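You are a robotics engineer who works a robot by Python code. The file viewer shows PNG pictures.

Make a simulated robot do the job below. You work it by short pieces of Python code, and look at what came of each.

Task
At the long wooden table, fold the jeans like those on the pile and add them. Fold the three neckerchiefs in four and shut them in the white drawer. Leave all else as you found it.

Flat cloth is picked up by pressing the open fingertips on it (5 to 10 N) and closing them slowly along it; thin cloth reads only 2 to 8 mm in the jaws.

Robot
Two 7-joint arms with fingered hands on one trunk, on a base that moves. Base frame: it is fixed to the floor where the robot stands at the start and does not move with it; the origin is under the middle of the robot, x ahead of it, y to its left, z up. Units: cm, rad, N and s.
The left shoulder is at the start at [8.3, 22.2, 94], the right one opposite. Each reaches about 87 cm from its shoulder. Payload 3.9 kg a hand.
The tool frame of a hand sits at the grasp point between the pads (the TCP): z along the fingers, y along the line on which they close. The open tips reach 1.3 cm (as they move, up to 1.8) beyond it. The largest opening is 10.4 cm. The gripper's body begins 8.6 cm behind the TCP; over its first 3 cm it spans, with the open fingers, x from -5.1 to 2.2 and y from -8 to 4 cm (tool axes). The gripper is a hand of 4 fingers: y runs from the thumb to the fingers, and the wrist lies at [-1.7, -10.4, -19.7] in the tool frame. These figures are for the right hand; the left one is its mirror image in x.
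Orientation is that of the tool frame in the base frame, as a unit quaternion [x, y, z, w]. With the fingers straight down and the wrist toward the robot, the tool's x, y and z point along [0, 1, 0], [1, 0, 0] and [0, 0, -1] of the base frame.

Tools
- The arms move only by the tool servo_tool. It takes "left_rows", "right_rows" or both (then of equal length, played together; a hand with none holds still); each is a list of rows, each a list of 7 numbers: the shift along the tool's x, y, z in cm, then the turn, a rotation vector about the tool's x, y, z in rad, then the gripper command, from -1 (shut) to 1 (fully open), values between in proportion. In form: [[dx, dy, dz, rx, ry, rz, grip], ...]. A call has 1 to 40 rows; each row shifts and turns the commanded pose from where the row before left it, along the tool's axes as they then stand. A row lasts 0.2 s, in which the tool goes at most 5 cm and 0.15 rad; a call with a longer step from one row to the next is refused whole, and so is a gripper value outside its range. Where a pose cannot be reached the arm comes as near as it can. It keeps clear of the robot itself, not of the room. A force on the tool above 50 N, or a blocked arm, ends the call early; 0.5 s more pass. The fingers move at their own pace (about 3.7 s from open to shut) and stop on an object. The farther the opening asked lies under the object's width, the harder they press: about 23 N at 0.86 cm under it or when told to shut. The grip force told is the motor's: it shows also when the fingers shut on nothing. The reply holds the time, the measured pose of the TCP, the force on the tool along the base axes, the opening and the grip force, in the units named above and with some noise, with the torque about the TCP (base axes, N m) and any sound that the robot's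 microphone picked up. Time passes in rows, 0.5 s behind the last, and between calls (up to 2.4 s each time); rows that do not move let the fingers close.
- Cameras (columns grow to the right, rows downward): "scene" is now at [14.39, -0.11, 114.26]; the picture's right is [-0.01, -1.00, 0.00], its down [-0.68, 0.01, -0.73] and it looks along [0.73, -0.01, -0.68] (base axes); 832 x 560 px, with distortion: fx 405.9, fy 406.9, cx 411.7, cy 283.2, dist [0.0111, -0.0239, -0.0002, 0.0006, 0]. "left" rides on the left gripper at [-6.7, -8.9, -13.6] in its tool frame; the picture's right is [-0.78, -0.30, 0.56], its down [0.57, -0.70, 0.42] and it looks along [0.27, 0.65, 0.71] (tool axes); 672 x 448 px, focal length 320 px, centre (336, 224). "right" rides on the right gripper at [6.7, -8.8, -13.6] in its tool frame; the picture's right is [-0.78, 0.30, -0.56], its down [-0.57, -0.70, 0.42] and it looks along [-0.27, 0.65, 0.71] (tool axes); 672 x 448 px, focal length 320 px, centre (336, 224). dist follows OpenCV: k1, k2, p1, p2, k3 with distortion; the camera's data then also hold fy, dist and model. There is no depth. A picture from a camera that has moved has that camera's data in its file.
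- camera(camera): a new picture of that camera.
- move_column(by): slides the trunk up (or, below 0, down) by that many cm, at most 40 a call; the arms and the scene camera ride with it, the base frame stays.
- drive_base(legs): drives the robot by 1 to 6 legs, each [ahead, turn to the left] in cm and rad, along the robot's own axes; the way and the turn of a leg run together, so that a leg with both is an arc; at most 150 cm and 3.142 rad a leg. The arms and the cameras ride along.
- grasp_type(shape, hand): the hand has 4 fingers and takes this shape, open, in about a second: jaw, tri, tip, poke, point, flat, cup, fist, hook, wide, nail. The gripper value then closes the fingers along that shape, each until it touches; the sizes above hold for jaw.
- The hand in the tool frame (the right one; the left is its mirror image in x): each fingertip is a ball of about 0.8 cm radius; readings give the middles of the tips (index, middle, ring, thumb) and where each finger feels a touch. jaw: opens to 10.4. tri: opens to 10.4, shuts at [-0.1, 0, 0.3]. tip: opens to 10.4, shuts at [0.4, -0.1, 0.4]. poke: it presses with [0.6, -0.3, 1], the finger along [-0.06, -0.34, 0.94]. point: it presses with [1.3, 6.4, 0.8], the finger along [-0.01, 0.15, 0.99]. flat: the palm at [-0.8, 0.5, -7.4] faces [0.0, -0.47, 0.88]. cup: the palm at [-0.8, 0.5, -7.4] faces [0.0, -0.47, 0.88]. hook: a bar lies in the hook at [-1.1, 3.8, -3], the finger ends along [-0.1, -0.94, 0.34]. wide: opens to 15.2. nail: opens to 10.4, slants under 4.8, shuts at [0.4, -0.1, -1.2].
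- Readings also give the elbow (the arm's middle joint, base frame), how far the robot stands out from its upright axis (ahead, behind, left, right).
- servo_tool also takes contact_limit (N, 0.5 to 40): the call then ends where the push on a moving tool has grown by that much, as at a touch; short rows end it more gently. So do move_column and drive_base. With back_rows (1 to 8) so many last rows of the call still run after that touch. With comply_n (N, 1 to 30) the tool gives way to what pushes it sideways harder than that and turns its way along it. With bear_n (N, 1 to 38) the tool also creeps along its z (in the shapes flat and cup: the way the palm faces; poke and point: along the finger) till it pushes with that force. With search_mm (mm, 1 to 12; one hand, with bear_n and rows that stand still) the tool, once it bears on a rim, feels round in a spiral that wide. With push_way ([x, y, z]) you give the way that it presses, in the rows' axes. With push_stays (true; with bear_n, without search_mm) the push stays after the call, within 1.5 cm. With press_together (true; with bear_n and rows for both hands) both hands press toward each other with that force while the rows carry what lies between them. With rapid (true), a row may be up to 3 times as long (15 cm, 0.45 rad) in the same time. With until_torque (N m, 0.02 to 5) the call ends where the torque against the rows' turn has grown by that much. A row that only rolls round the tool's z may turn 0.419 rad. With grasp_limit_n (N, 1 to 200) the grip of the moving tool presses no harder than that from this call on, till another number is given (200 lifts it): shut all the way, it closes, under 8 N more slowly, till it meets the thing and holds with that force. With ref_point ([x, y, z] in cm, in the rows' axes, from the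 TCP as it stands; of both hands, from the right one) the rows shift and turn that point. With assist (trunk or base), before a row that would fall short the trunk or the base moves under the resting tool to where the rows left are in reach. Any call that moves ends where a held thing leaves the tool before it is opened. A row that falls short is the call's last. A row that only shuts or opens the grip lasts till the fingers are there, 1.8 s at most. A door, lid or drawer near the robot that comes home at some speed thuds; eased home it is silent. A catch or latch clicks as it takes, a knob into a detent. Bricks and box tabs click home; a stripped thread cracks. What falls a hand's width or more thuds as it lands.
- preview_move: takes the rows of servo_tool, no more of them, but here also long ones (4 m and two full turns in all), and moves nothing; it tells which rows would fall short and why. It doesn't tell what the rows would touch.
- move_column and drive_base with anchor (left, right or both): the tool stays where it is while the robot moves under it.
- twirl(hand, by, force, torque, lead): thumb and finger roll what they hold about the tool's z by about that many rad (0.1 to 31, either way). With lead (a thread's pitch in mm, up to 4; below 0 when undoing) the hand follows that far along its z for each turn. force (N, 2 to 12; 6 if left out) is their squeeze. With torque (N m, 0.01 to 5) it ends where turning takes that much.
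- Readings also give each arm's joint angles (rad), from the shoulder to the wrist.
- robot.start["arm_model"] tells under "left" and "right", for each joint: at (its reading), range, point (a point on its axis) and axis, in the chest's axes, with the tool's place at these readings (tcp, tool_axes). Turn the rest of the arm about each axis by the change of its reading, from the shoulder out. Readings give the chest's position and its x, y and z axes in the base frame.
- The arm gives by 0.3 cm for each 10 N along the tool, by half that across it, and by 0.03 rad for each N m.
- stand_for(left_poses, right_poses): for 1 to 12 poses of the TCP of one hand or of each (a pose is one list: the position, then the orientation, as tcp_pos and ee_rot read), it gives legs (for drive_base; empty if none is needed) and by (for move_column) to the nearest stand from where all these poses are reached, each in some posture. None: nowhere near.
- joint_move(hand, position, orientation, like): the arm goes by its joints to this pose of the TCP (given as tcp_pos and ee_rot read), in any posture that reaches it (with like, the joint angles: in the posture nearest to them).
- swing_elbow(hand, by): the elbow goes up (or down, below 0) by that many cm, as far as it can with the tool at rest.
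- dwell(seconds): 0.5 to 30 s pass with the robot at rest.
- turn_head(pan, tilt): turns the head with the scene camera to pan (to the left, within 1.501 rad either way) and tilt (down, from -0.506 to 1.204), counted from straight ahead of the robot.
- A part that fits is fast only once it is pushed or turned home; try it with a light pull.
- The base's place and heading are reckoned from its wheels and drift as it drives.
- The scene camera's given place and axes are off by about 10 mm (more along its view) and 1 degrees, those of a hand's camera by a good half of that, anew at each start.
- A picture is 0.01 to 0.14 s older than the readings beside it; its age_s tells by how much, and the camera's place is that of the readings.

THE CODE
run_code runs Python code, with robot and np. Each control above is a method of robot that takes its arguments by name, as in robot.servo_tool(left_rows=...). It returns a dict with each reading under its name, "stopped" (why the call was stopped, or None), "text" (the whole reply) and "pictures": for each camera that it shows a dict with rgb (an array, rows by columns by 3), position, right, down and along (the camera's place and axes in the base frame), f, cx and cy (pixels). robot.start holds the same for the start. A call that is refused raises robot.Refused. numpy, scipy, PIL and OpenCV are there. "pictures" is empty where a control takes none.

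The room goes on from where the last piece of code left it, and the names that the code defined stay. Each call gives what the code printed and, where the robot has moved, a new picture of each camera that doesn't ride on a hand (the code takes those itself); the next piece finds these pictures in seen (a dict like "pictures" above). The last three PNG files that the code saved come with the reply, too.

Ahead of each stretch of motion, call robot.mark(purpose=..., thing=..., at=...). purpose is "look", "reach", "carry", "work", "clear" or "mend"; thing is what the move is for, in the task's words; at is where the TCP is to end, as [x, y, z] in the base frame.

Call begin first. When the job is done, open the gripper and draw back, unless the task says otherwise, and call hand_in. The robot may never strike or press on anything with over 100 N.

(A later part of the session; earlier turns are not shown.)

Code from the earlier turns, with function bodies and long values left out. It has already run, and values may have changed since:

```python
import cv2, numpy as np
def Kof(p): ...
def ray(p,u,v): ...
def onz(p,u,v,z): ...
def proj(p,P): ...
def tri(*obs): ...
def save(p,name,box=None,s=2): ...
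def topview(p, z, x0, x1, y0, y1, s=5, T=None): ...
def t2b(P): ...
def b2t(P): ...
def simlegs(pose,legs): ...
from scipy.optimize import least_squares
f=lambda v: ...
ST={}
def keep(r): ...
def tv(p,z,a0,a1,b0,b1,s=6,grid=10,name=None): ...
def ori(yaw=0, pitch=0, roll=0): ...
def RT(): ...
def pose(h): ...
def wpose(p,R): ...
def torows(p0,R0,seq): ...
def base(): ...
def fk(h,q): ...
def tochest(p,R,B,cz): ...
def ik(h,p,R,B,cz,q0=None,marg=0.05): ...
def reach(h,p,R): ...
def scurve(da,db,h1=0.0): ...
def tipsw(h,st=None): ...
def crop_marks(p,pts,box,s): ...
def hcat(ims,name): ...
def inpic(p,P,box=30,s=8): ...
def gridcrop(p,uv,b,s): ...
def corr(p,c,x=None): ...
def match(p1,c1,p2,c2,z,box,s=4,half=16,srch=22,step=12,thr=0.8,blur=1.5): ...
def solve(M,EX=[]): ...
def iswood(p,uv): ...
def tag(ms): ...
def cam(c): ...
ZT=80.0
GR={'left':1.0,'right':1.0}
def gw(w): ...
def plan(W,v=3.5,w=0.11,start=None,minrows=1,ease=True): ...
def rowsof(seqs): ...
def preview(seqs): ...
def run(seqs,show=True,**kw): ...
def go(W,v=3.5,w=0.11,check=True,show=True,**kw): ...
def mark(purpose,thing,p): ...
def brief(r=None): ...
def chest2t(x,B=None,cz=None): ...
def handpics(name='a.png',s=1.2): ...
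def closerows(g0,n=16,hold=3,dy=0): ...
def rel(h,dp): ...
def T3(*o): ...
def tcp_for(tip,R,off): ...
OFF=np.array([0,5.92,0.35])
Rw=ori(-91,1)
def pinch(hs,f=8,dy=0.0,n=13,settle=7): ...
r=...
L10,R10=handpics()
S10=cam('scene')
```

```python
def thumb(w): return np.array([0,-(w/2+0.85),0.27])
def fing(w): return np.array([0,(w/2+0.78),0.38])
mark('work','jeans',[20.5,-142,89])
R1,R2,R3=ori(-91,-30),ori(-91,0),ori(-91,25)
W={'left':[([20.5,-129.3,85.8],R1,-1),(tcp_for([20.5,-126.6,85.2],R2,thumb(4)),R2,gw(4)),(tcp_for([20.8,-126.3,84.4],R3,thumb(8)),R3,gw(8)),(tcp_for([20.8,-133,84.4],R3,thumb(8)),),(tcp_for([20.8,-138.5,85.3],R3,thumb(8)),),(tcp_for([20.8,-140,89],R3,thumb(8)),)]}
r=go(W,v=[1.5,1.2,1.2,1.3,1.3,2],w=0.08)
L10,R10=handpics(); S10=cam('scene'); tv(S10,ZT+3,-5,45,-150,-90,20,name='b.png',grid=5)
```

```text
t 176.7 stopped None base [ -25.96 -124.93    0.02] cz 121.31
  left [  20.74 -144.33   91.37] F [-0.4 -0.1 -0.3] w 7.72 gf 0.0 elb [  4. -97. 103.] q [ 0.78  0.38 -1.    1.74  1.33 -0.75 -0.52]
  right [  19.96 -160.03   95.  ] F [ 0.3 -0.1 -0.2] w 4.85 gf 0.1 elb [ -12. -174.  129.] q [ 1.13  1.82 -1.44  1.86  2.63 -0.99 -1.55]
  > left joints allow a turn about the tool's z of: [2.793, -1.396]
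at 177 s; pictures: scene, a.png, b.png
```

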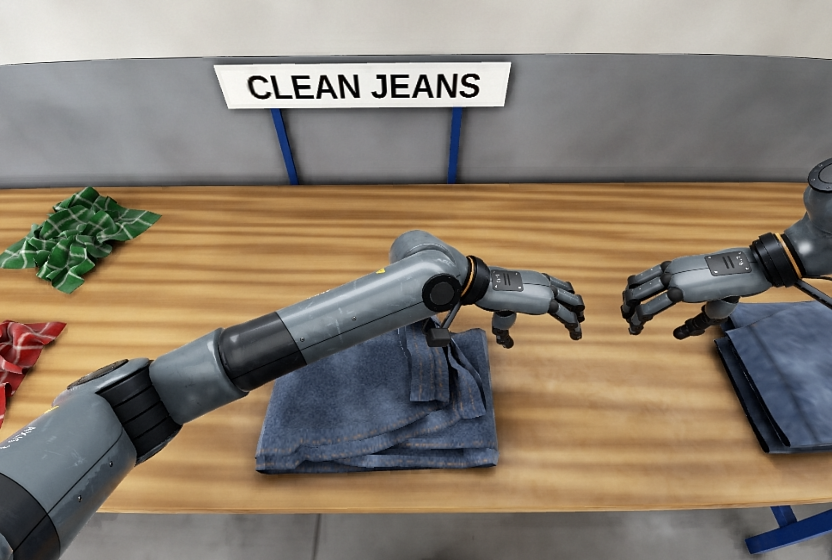

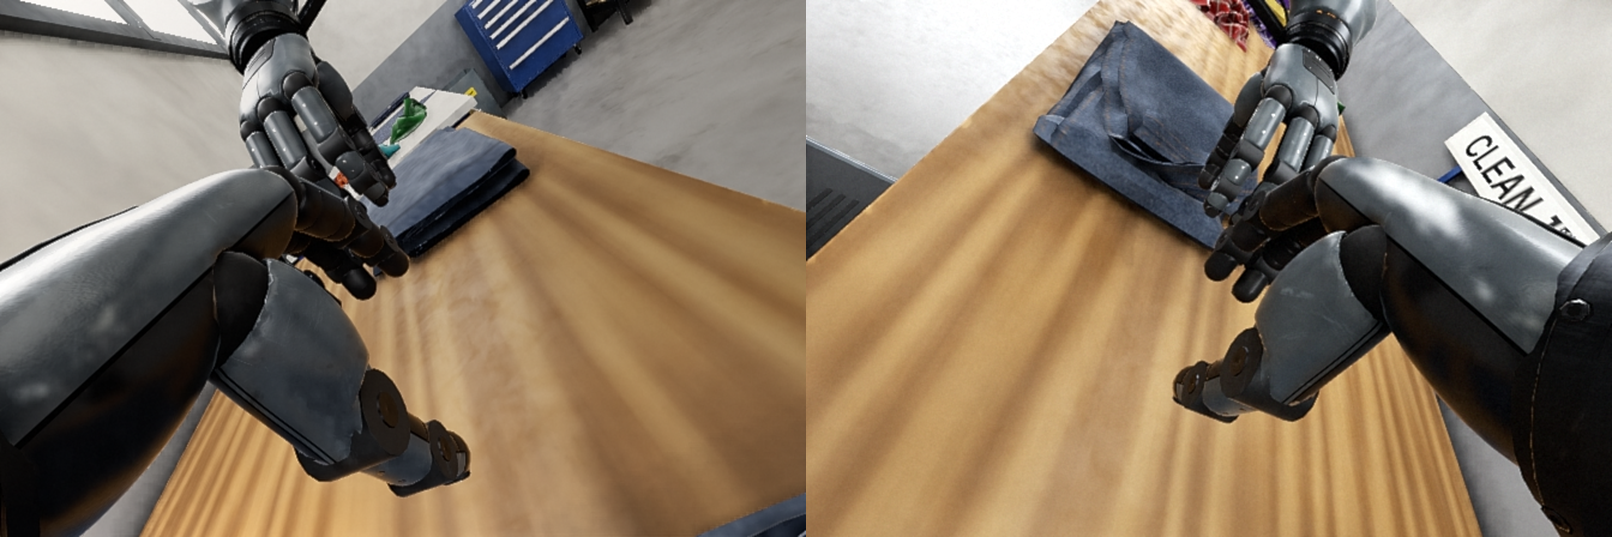

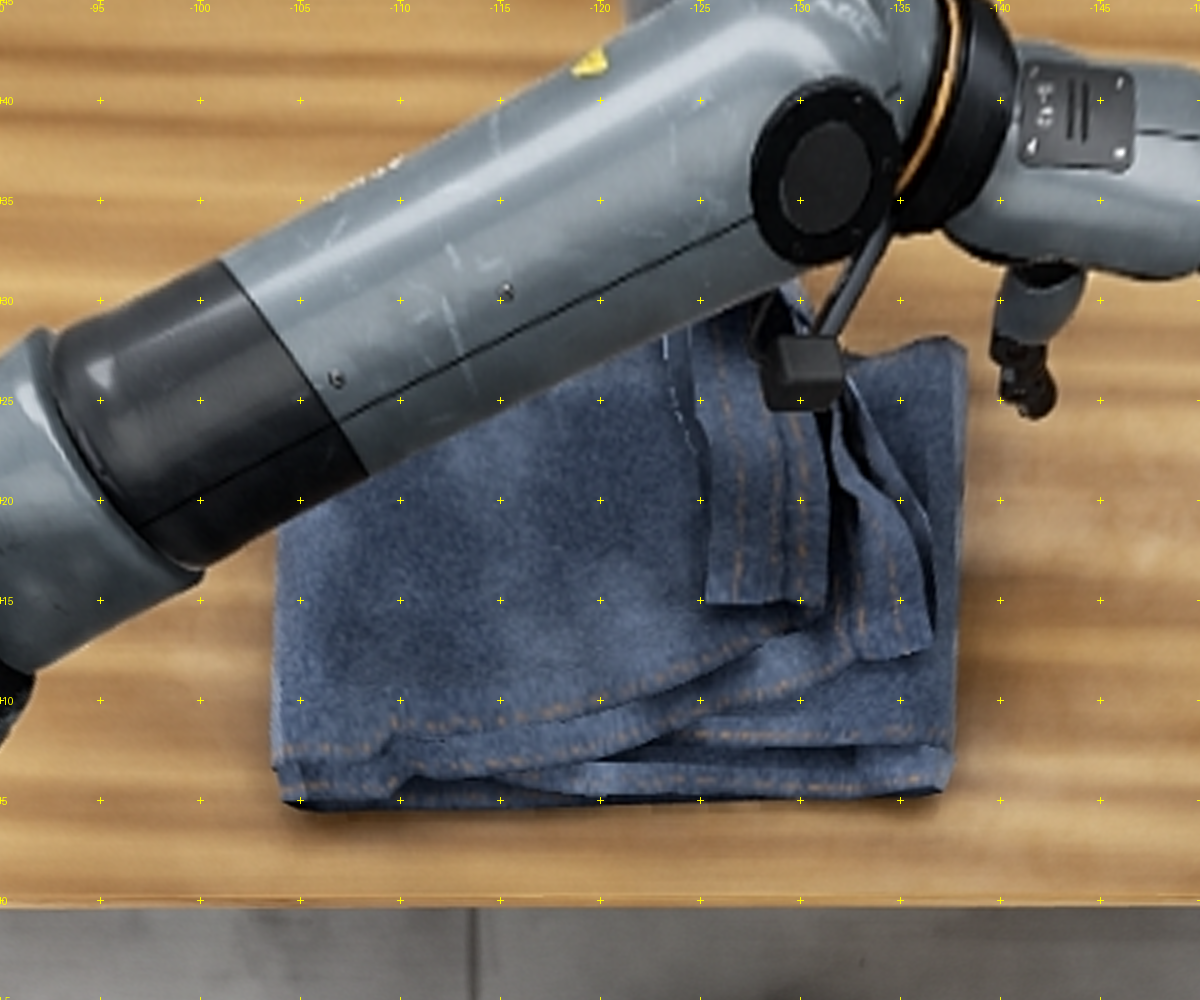

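```python
mark('mend','jeans',[22,-140,96])
r=go({'left':[([20,-128,97],ori(-91,15),gw(7)),([19,-92,96],ori(-90,5),gw(6))],'right':[([20,-158,96],ori(85,0),gw(7)),([21,-143,95],ori(90,-15),1)]},v=4)
L10,R10=handpics(); S10=cam('scene'); tv(S10,ZT+4,-5,45,-150,-90,20,name='b.png',grid=5); save(R10,'c.png',box=(100,0,500,448),s=2.5)
```

```text
t 180.2 stopped None base [ -25.96 -124.93    0.02] cz 121.46
  left [ 19.08 -91.94  95.91] F [-0.3 -0.4  0.4] w 6.08 gf 0.1 elb [-14. -74. 118.] q [ 0.18  1.44 -0.19  1.9   2.14 -1.34 -1.26]
  right [  21.03 -142.89   95.1 ] F [0.2 0.  0. ] w 9.75 gf 0.1 elb [  -1. -171.  128.] q [ 1.36  1.46 -1.48  2.2   1.84 -0.95 -0.64]
  > left joints allow a turn about the tool's z of: [2.269, -1.047]
  > right joints allow a turn about the tool's z of: [1.047, -2.967]
at 180 s; pictures: scene, a.png, b.png, c.png
```

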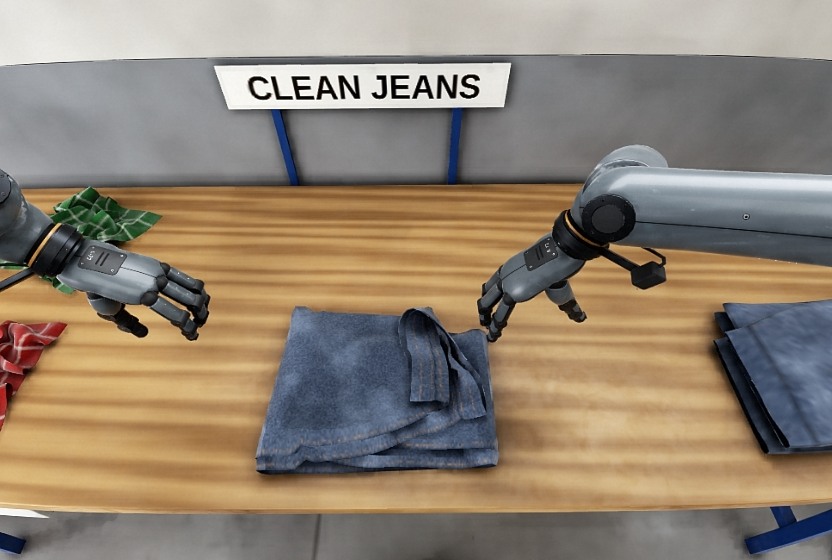

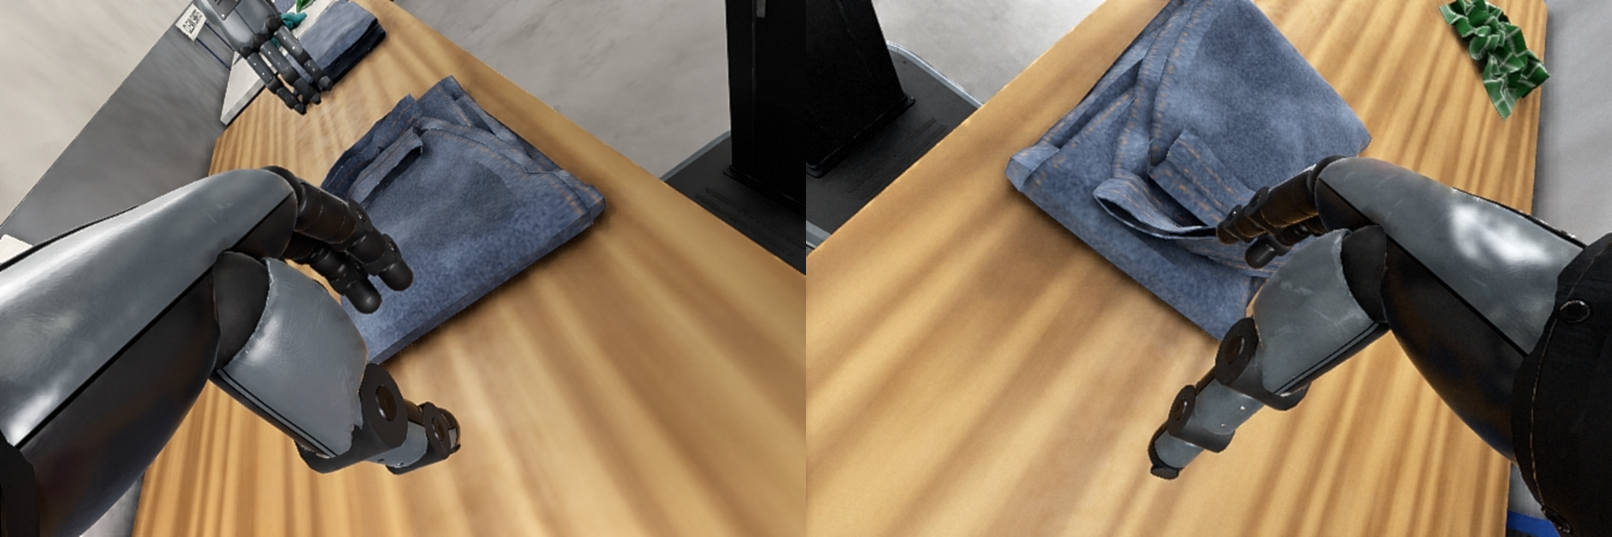

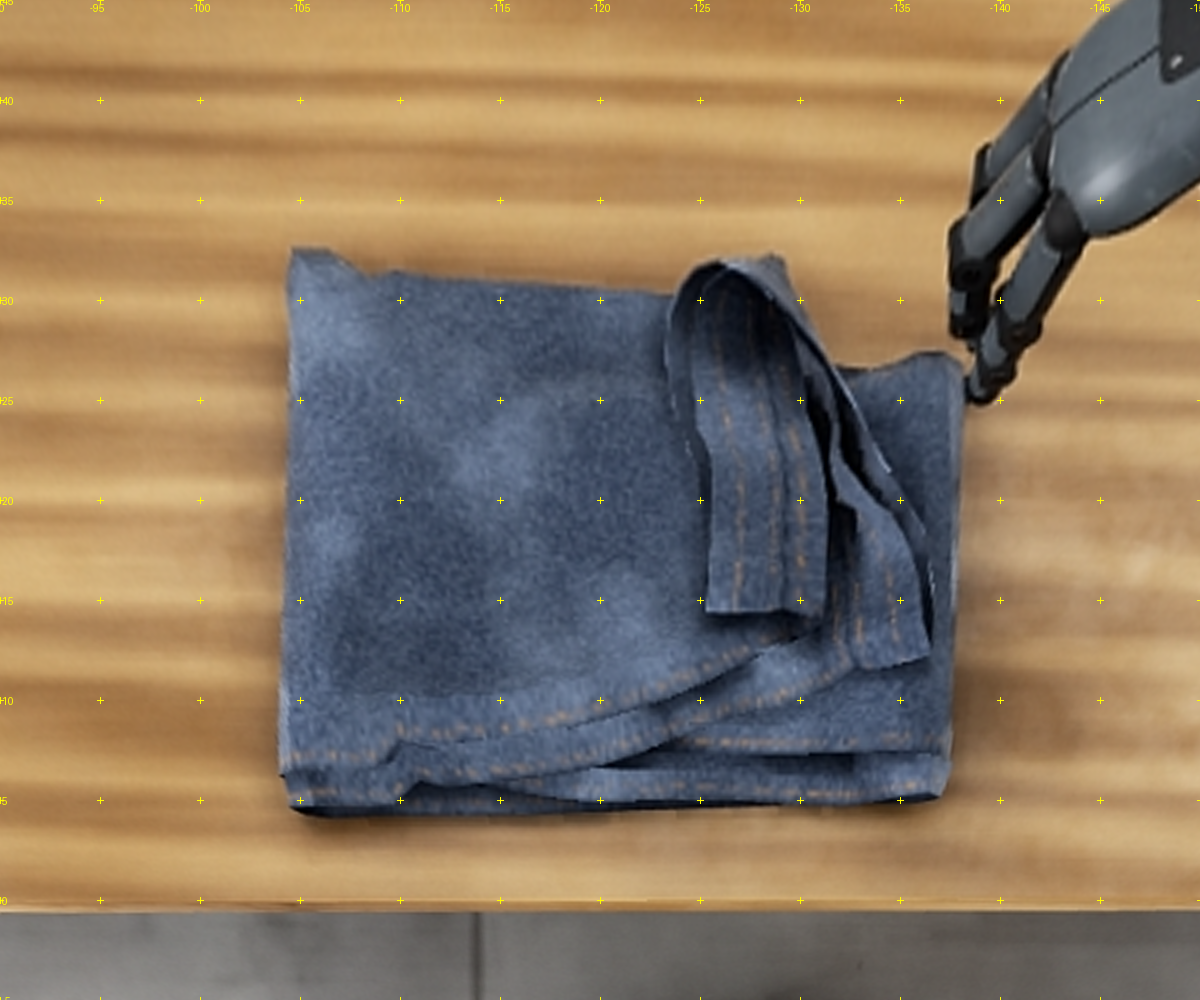

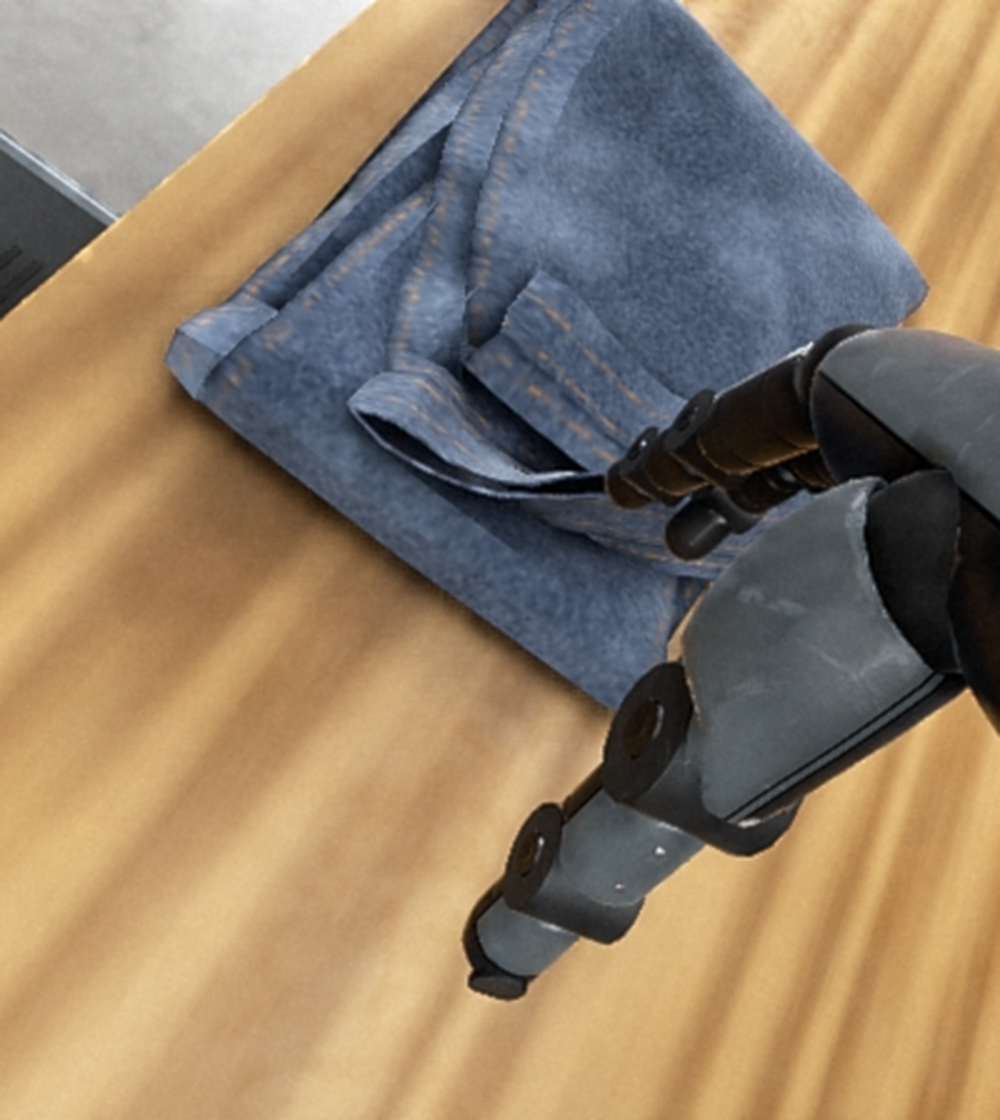

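```python
print('flap corner',T3((S10,410.5,401),(R10,316,107)))
print('lower corner',T3((S10,485,416),(R10,240,161)))
print('left near corner',T3((S10,255.5,458),(L10,597/1.2,186/1.2)))
Rs=ori(90,-22)
tips=[[24,-119.5,87.5],[24,-120.5,84.1],[24.3,-131,84.1],[24.3,-136,84.8],[24,-139,87.5]]
W={'right':[(tcp_for(t,Rs,OFF),Rs,1) for t in tips]}
print(preview(plan(W)))
```

```text
flap corner (array([  14.25, -125.41,   84.29]), [0.01, 0.01])
lower corner (array([  11.71, -136.11,   84.89]), [0.09, 0.09])
left near corner (array([   5.66, -103.94,   84.23]), [0.53, 0.53])
every row is in reach
at 180 s; pictures: scene
```

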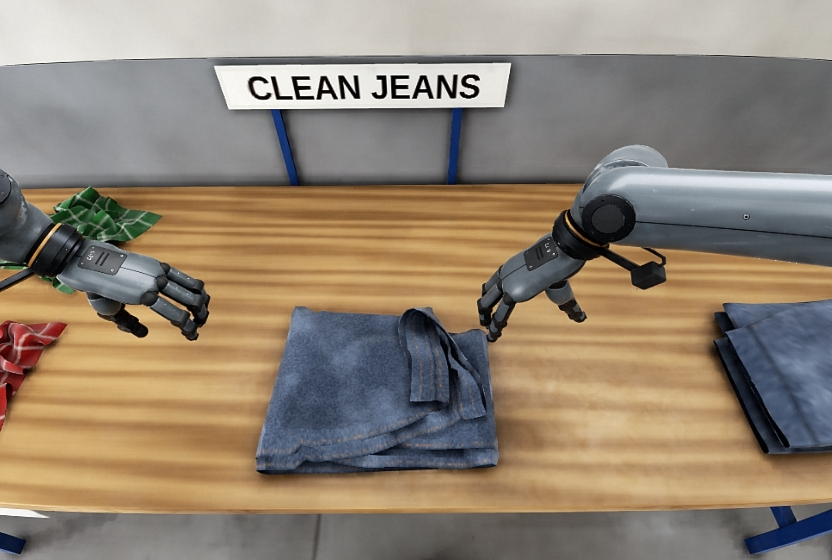

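```python
tips=[[23.5,-120,89.5],[23.5,-120.3,83.8],[23.8,-131,83.8],[23.8,-135.5,84.4],[23.5,-139.5,87]]
W={'right':[(tcp_for(t,Rs,OFF),Rs,1) for t in tips]}
mark('mend','jeans',W['right'][-1][0])
r=go(W,v=[3.5,1.5,1.2,1.2,1.5])
L10,R10=handpics(); S10=cam('scene'); tv(S10,ZT+4,-5,45,-150,-90,20,name='b.png',grid=5)
```

```text
t 186.0 stopped None base [ -25.96 -124.93    0.02] cz 121.34
  left [ 19.03 -91.98  95.95] F [ 0.2 -0.1  0.1] w 6.1 gf 0.1 elb [-14. -74. 118.] q [ 0.19  1.46 -0.2   1.9   2.16 -1.32 -1.26]
  right [  23.43 -144.88   89.45] F [ 0.3 -0.  -0.6] w 10.0 gf 0.1 elb [   2. -169.  126.] q [ 1.36  1.32 -1.62  2.07  1.68 -0.94 -0.61]
  > right joints allow a turn about the tool's z of: [2.967, -2.793]
at 186 s; pictures: scene, a.png, b.png
```

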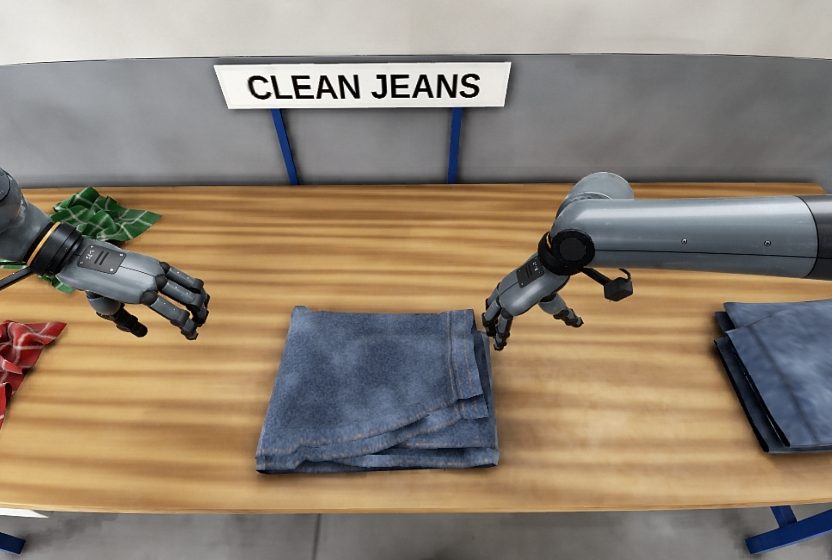

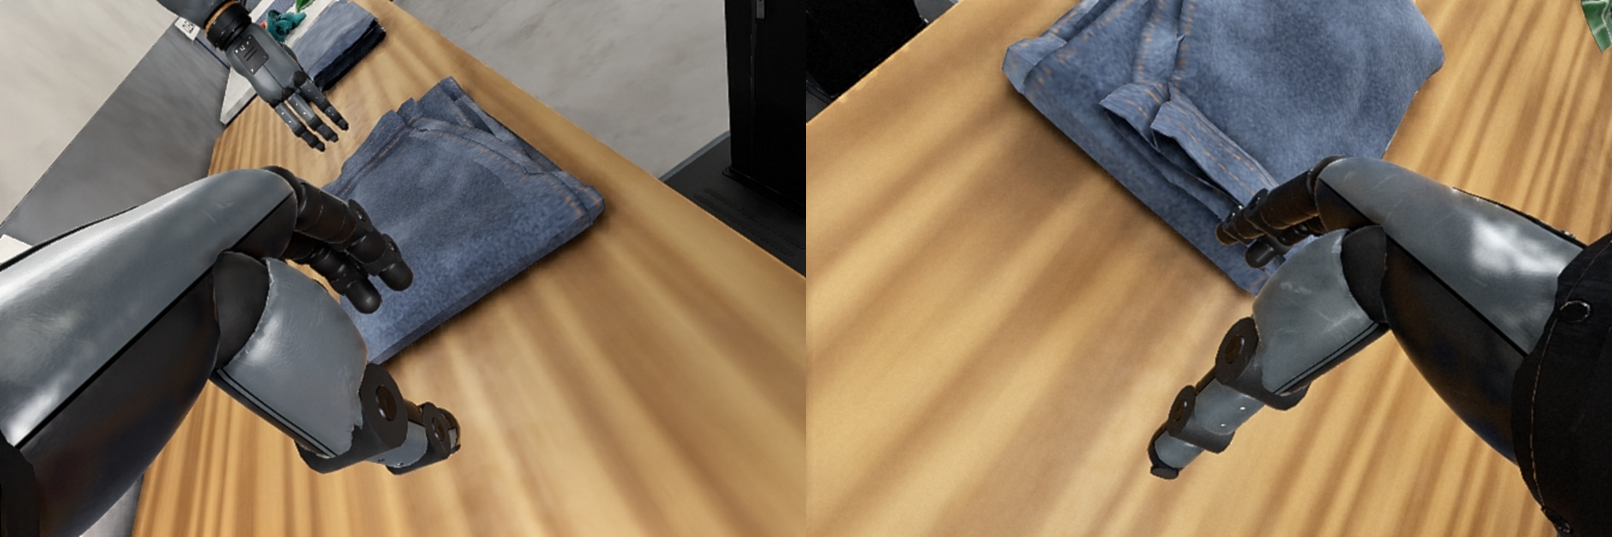

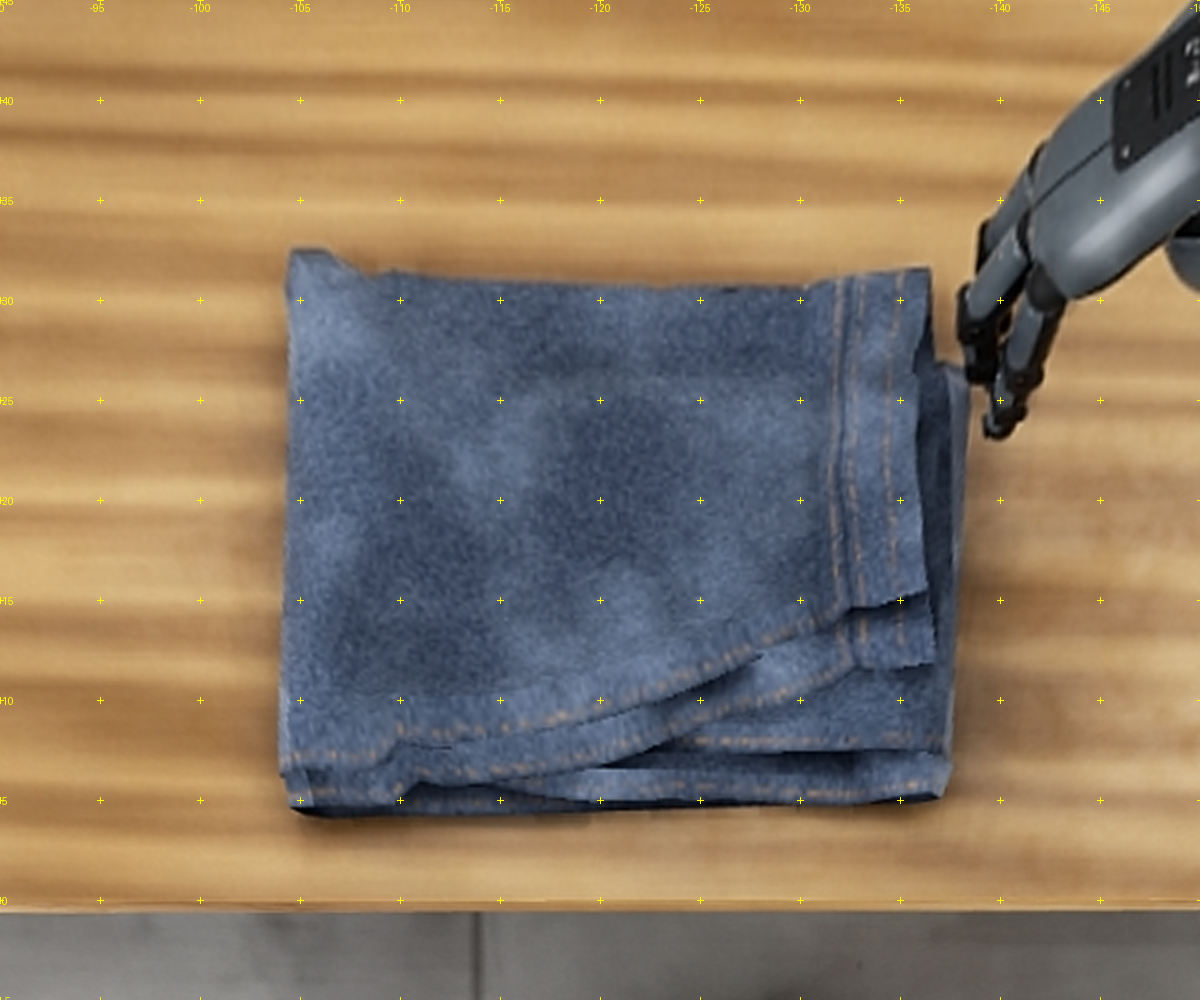

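```python
for yaw0,yaw1 in((90,-90),(100,-80),(115,-65)):
  for bend in (-140,-149):
    W={'right':[([18,-121,90],ori(yaw0,1),1),([18,-121,83],)]+[([18+2.5*min(1,2*t),-121+(bend+121)*t,83],ori(yaw0+(yaw1-yaw0)*t,1)) for t in np.linspace(0.125,1,8)]}
    print(yaw0,bend,preview(plan(W,w=0.145))[:260])
```

```text
90 -140 every row is in reach
90 -149 every row is in reach
100 -140 every row is in reach
100 -149 every row is in reach
115 -140 every row is in reach
115 -149 every row is in reach
at 186 s; pictures: scene
```

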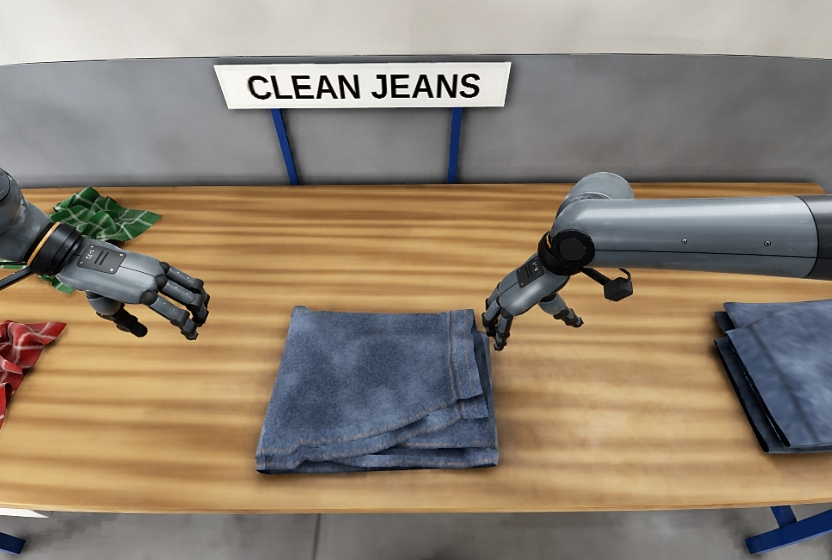

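```python
mark('reach','jeans',[17.5,-121,82])
r=go({'right':[([20,-135,92],ori(90,-8),1),([17.5,-121,89.5],ori(90,1),1)]},show=False)
r=keep(robot.grasp_type(shape='wide',hand='right')); print(ST['right_fingertips'])
tp=np.array(ST['right_fingertips']); pit=np.degrees(np.arctan2(tp[:2,2].mean()-tp[3,2]-0.1,tp[:2,1].mean()-tp[3,1])); print(pit)
zt=tp[:2,2].mean()
r=go({'right':[([17.5,-121,82.9+zt],ori(90,pit))]},v=2.0)
r=keep(robot.servo_tool(right_rows=[[0,0,0,0,0,0,1]]*7,bear_n=16)); brief(); print(b2t(tipsw('right')))
z0=pose('right')[0][2]-0.45
mark('carry','jeans',[20.5,-149,z0])
s=plan({'right':[([19,-125,z0],ori(60,pit))]},w=0.08)
s['right']=[(np.r_[p[:2],pose('right')[0][2]],R,g) for p,R,g in s['right']]
r=run(s,bear_n=16)
L10,R10=handpics(); S10=cam('scene'); tv(S10,ZT+4,-5,45,-150,-90,20,name='b.png',grid=5)
```

```text
[[1.5, 8.22, -1.45], [-1.09, 8.11, -1.05], [-3.68, 8.02, -1.34], [0.01, -8.4, -1.44]]
0.31129305267699836
t 190.8 stopped None base [ -25.96 -124.93    0.02] cz 121.25
  left [ 19.02 -91.96  95.96] F [ 0.1  0.1 -0.1] w 6.1 gf 0.1 elb [-14. -74. 118.] q [ 0.19  1.46 -0.2   1.9   2.16 -1.32 -1.26]
  right [  17.59 -121.01   81.74] F [0.1 0.1 2.1] w 15.15 gf 0.2 elb [   8. -161.  117.] q [ 1.2   0.86 -1.68  2.01  1.25 -0.49 -0.11]
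  > right joints allow a turn about the tool's z of: [2.269, -3.142]
t 192.6 stopped None base [ -25.96 -124.93    0.02] cz 121.25
  left [ 18.92 -92.05  96.  ] F [0.1 0.1 0. ] w 6.1 gf 0.1 elb [-14. -74. 118.] q [ 0.19  1.46 -0.2   1.9   2.16 -1.32 -1.26]
  right [  17.59 -120.88   80.85] F [-0.6 -2.  15.5] w 15.15 gf 0.0 elb [   8. -161.  116.] q [ 1.18  0.85 -1.68  1.99  1.22 -0.46 -0.11]
  > left_mean force: [0.11, 0.13, 0.0]
  > right_mean force: [0.46, -1.02, 9.83]
  > right joints allow a turn about the tool's z of: [2.443, -3.142]
[[  16.1  -112.74   82.41]
 [  18.75 -112.44   82.36]
 [  21.31 -112.54   82.9 ]
 [  17.53 -129.27   82.17]]
t 194.7 stopped None base [ -25.96 -124.93    0.02] cz 121.25
  left [ 18.94 -91.92  95.95] F [ 0.1  0.1 -0.1] w 6.1 gf 0.1 elb [-14. -74. 118.] q [ 0.19  1.46 -0.2   1.9   2.16 -1.32 -1.26]
  right [  18.9  -124.56   80.6 ] F [-0.1  5.1 15.1] w 15.2 gf 0.0 elb [   3. -166.  110.] q [ 0.83  0.94 -1.47  2.08  0.58 -0.67  0.57]
  > right joints allow a turn about the tool's z of: [1.92, -0.524]
at 195 s; pictures: scene, a.png, b.png
```

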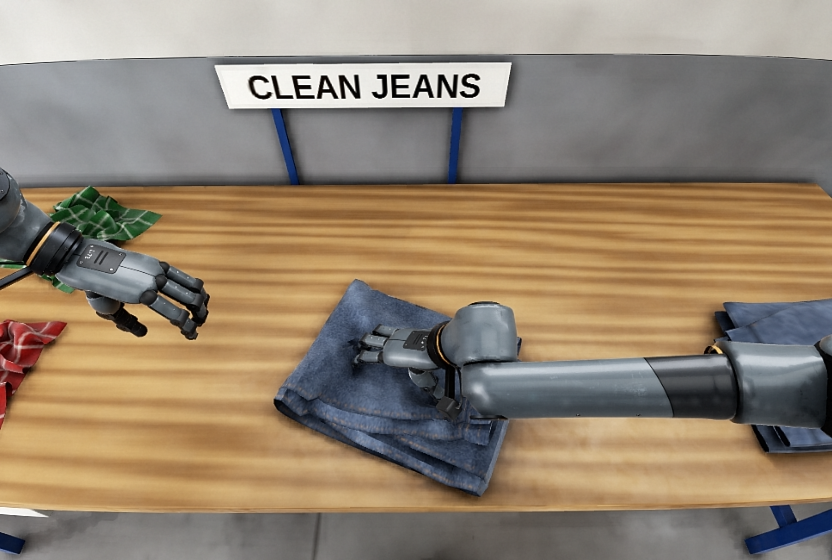

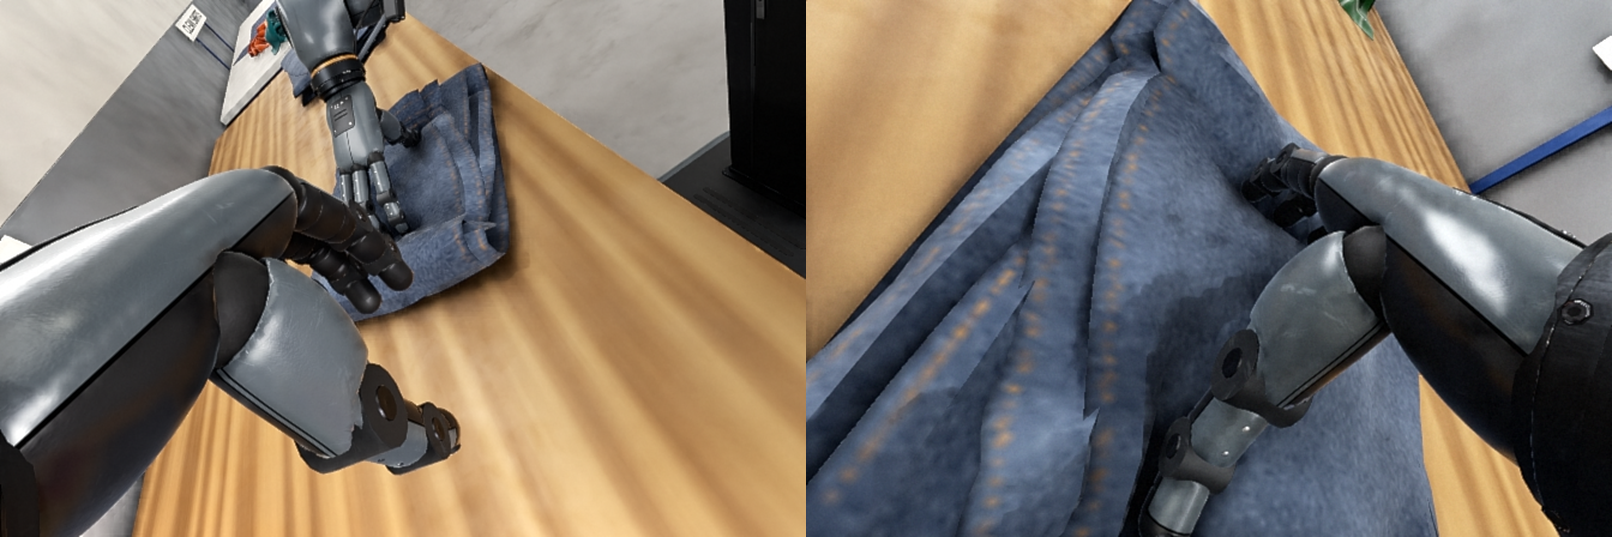

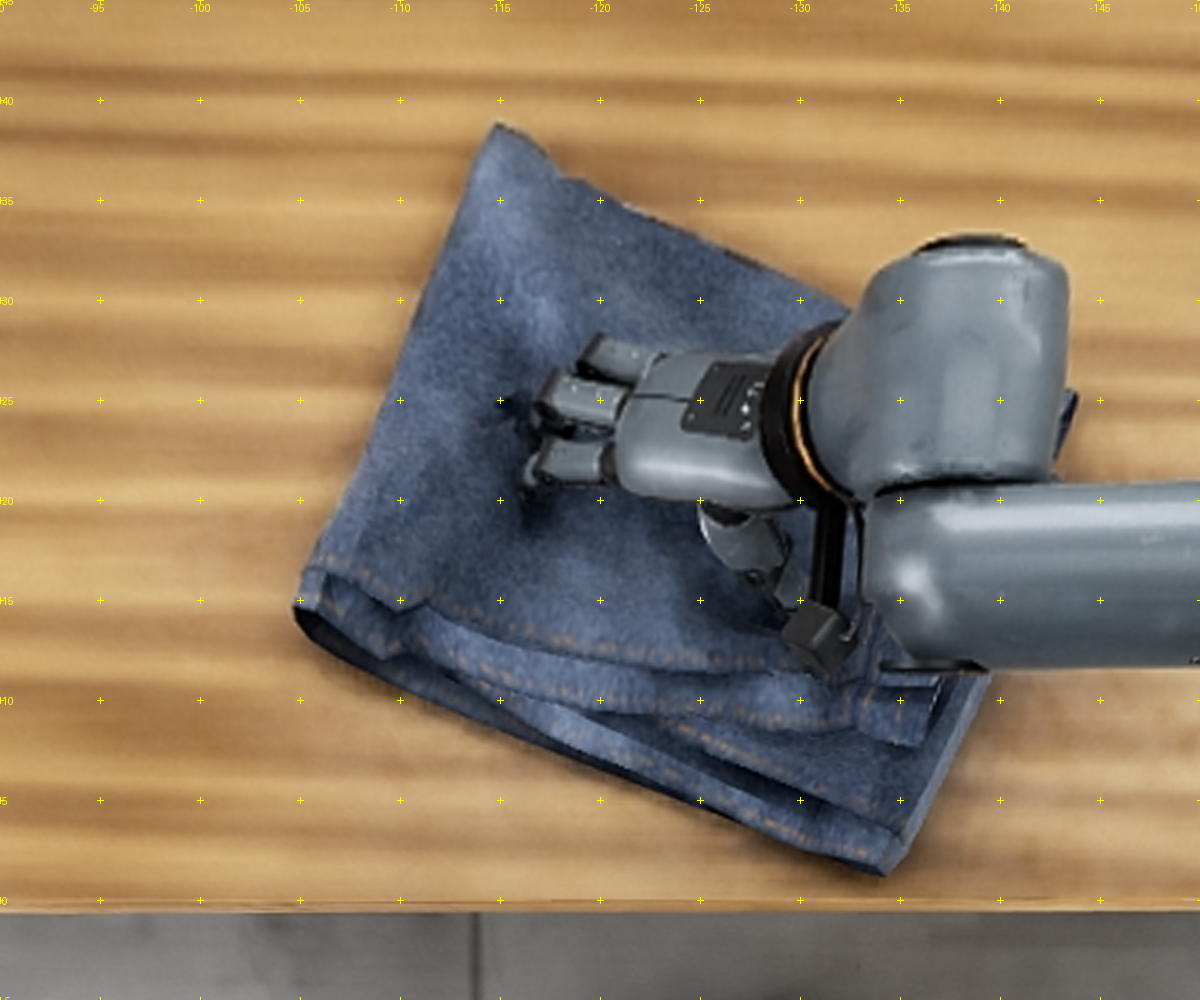

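```python
def yawof(h): y=pose(h)[1].apply([0,1,0]); return np.degrees(np.arctan2(y[1],y[0]))
y0=yawof('right'); p0=pose('right')[0]; print(y0)
W={'right':[([p0[0]+(22-p0[0])*min(1,2.5*t)-1.5*max(0,2*t-1),p0[1]+(-148-p0[1])*t,p0[2]],ori(y0+(-96-y0)*t,pit)) for t in np.linspace(0.125,1,8)]}
r=go(W,w=0.085,bear_n=16); print(yawof('right'))
L10,R10=handpics(); S10=cam('scene'); tv(S10,ZT+4,-5,45,-200,-120,20,name='b.png',grid=5)
```

```text
61.19050210889584
t 202.2 stopped None base [ -25.96 -124.93    0.02] cz 121.24
  left [ 18.9  -91.83  95.93] F [ 0.1  0.2 -0.1] w 6.1 gf 0.0 elb [-14. -74. 118.] q [ 0.19  1.46 -0.2   1.9   2.16 -1.32 -1.26]
  right [  20.17 -148.31   80.73] F [ 1.3  4.4 16. ] w 15.18 gf 0.1 elb [ -13. -146.   93.] q [ 0.09 -0.01 -0.35  1.68 -0.63 -2.04  1.84]
  > right joints allow a turn about the tool's z of: [0.0, -5.934]
-96.0438587862538
at 203 s; pictures: scene, a.png, b.png
```

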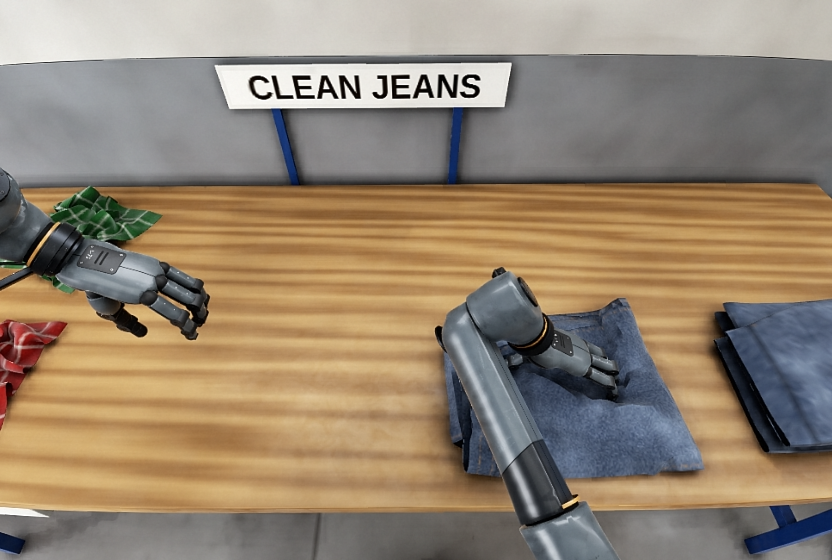

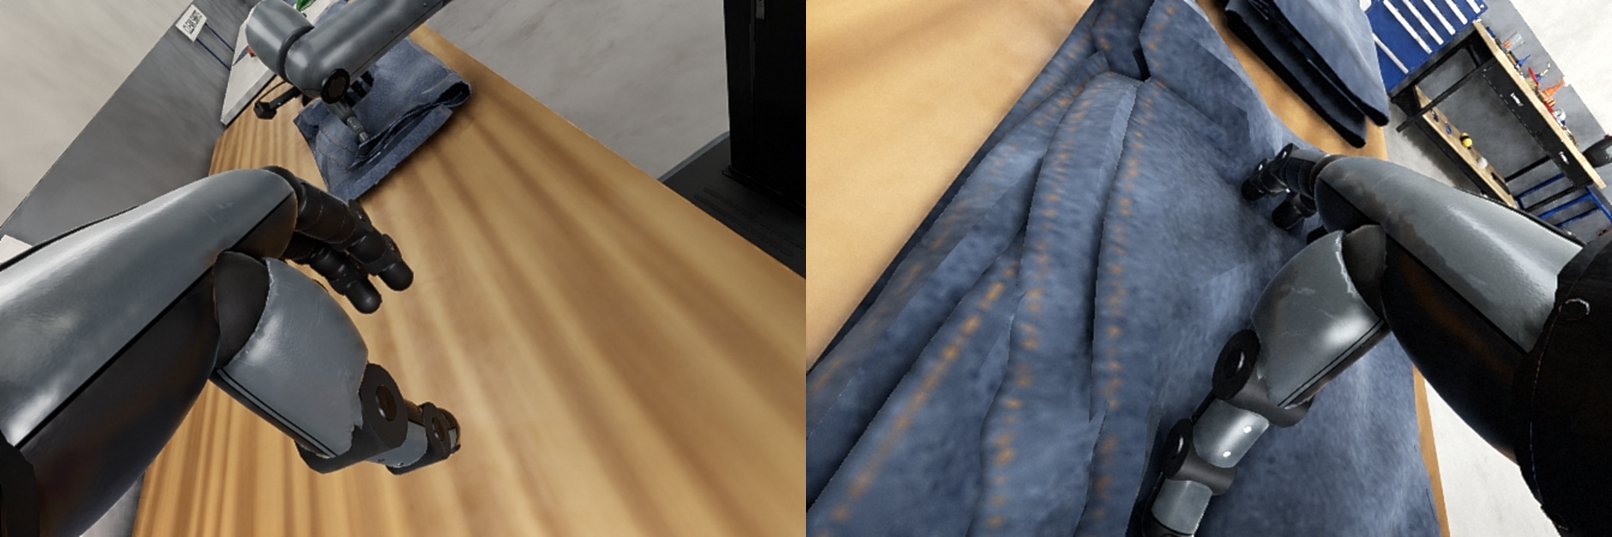

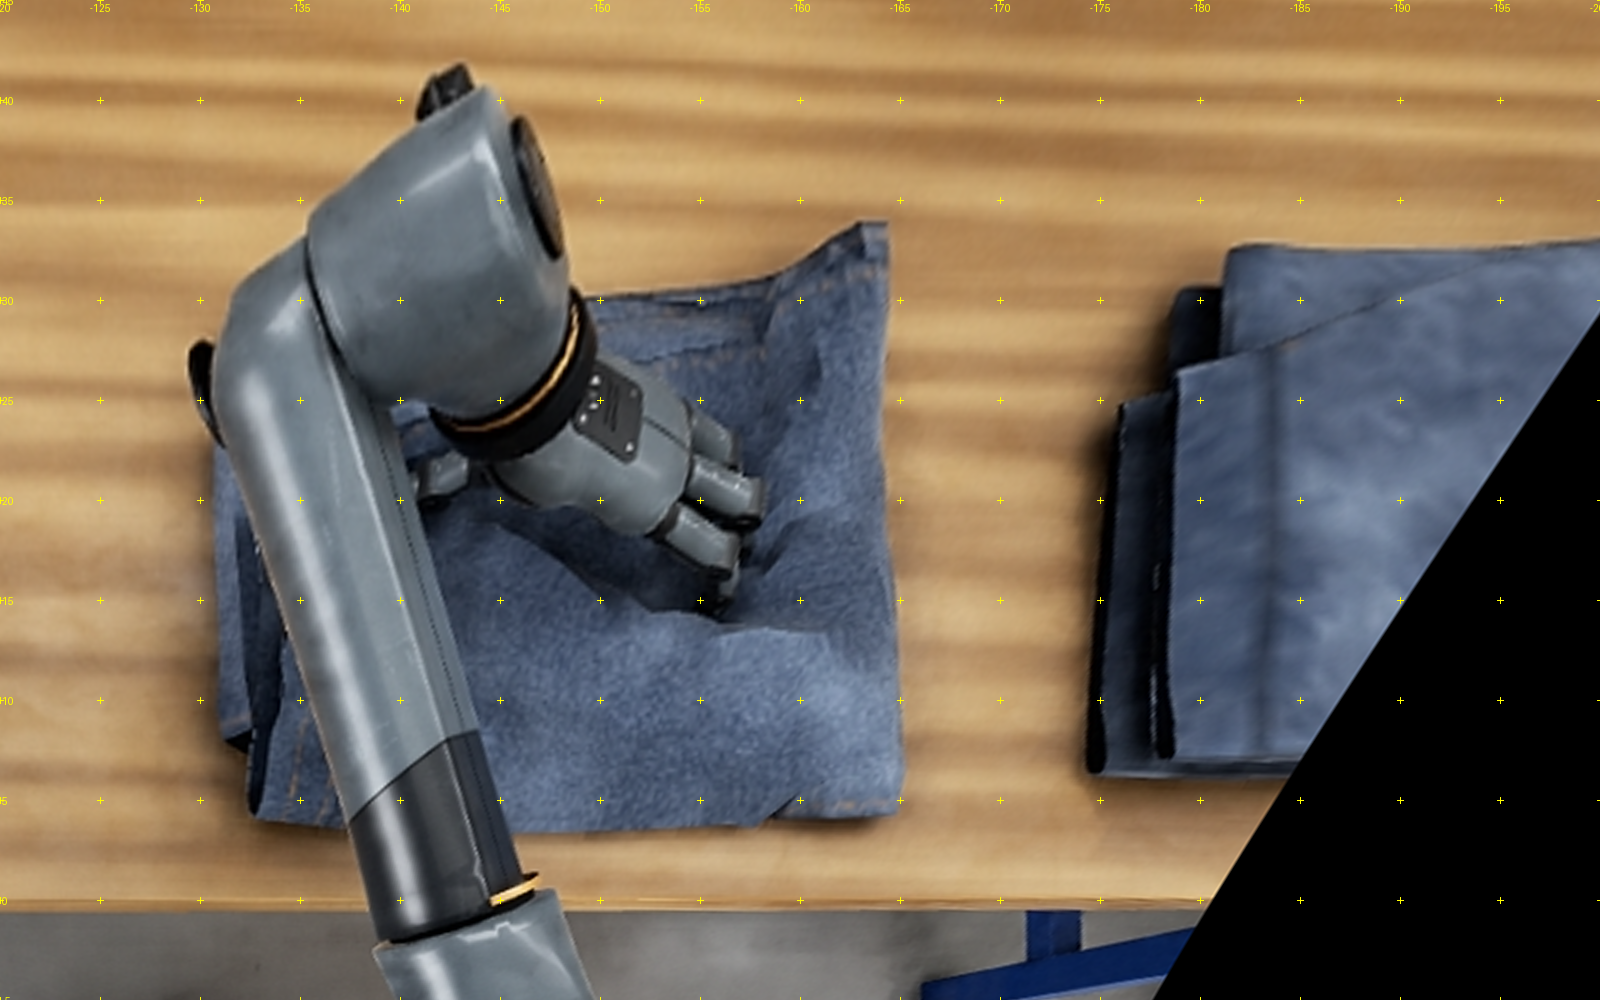

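```python
mark('clear','jeans',[20,-131,96])
r=go({'right':[([20.2,-148,88],ori(-92,0)),([21,-145,94],ori(-45,0)),([21,-138,96],ori(30,0)),([20,-131,96],ori(88,10))]},w=0.14)
r=keep(robot.grasp_type(shape='jaw',hand='right')); GR['right']=1
def legs_to(goal,pre=-6,post=6,sgn=-1):
    B=base()
    f=lambda v:(simlegs(B,[[pre,v[0]],[v[1],0],[post,v[2]]])-np.array(goal))*[1,1,50]
    v=least_squares(f,[sgn*1.57,np.hypot(goal[0]-B[0],goal[1]-B[1]),-sgn*1.57]).x
    return [[float(pre),float(v[0])],[float(v[1]),0],[float(post),float(v[2])]]
legs=legs_to([-28,-169,0]); print(legs)
mark('reach','jeans',[18,-166,90])
if r is not None and not r['stopped']:
    r=keep(robot.drive_base(legs=legs)); brief()
S11=cam('scene'); tv(S11,ZT+4,-5,45,-225,-115,14,name='b.png',grid=5); L10,R10=handpics()
```

```text
NOT MOVED: right hand would fall short: row 2, 3 (row 2: the arm would meet the robot's body; short by 2.0 cm and 0.017 rad; another posture of the arm reaches the last pose; with assist the robot looks for a place from which the rows are in reach)
[[-6.0, -1.6356464826682473], [44.067956120130134, 0], [6.0, 1.6164464826682492]]
t 207.7 stopped stopped in leg 1: the robot was blocked (the scanner: something stands in an arm's way); the commanded pose is now the measured one base [ -25.44 -124.77   -0.06] cz 121.54
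  left [ 21.09 -95.34  96.05] F [ 0.2 -0.1  0. ] w 6.1 gf 0.2 elb [-10. -75. 118.] q [ 0.19  1.46 -0.2   1.9   2.15 -1.32 -1.26]
  right [  18.67 -151.6    82.76] F [-0.5  0.4  4.4] w 10.0 gf 0.2 elb [ -14. -145.   93.] q [ 0.1  -0.08 -0.3   1.69 -0.73 -2.04  1.81]
  > stops so far: 1
  > stopped in leg 1: the robot was blocked (the scanner: something stands in an arm's way); the commanded pose is now the measured one
at 209 s; pictures: scene, b.png, a.png
```

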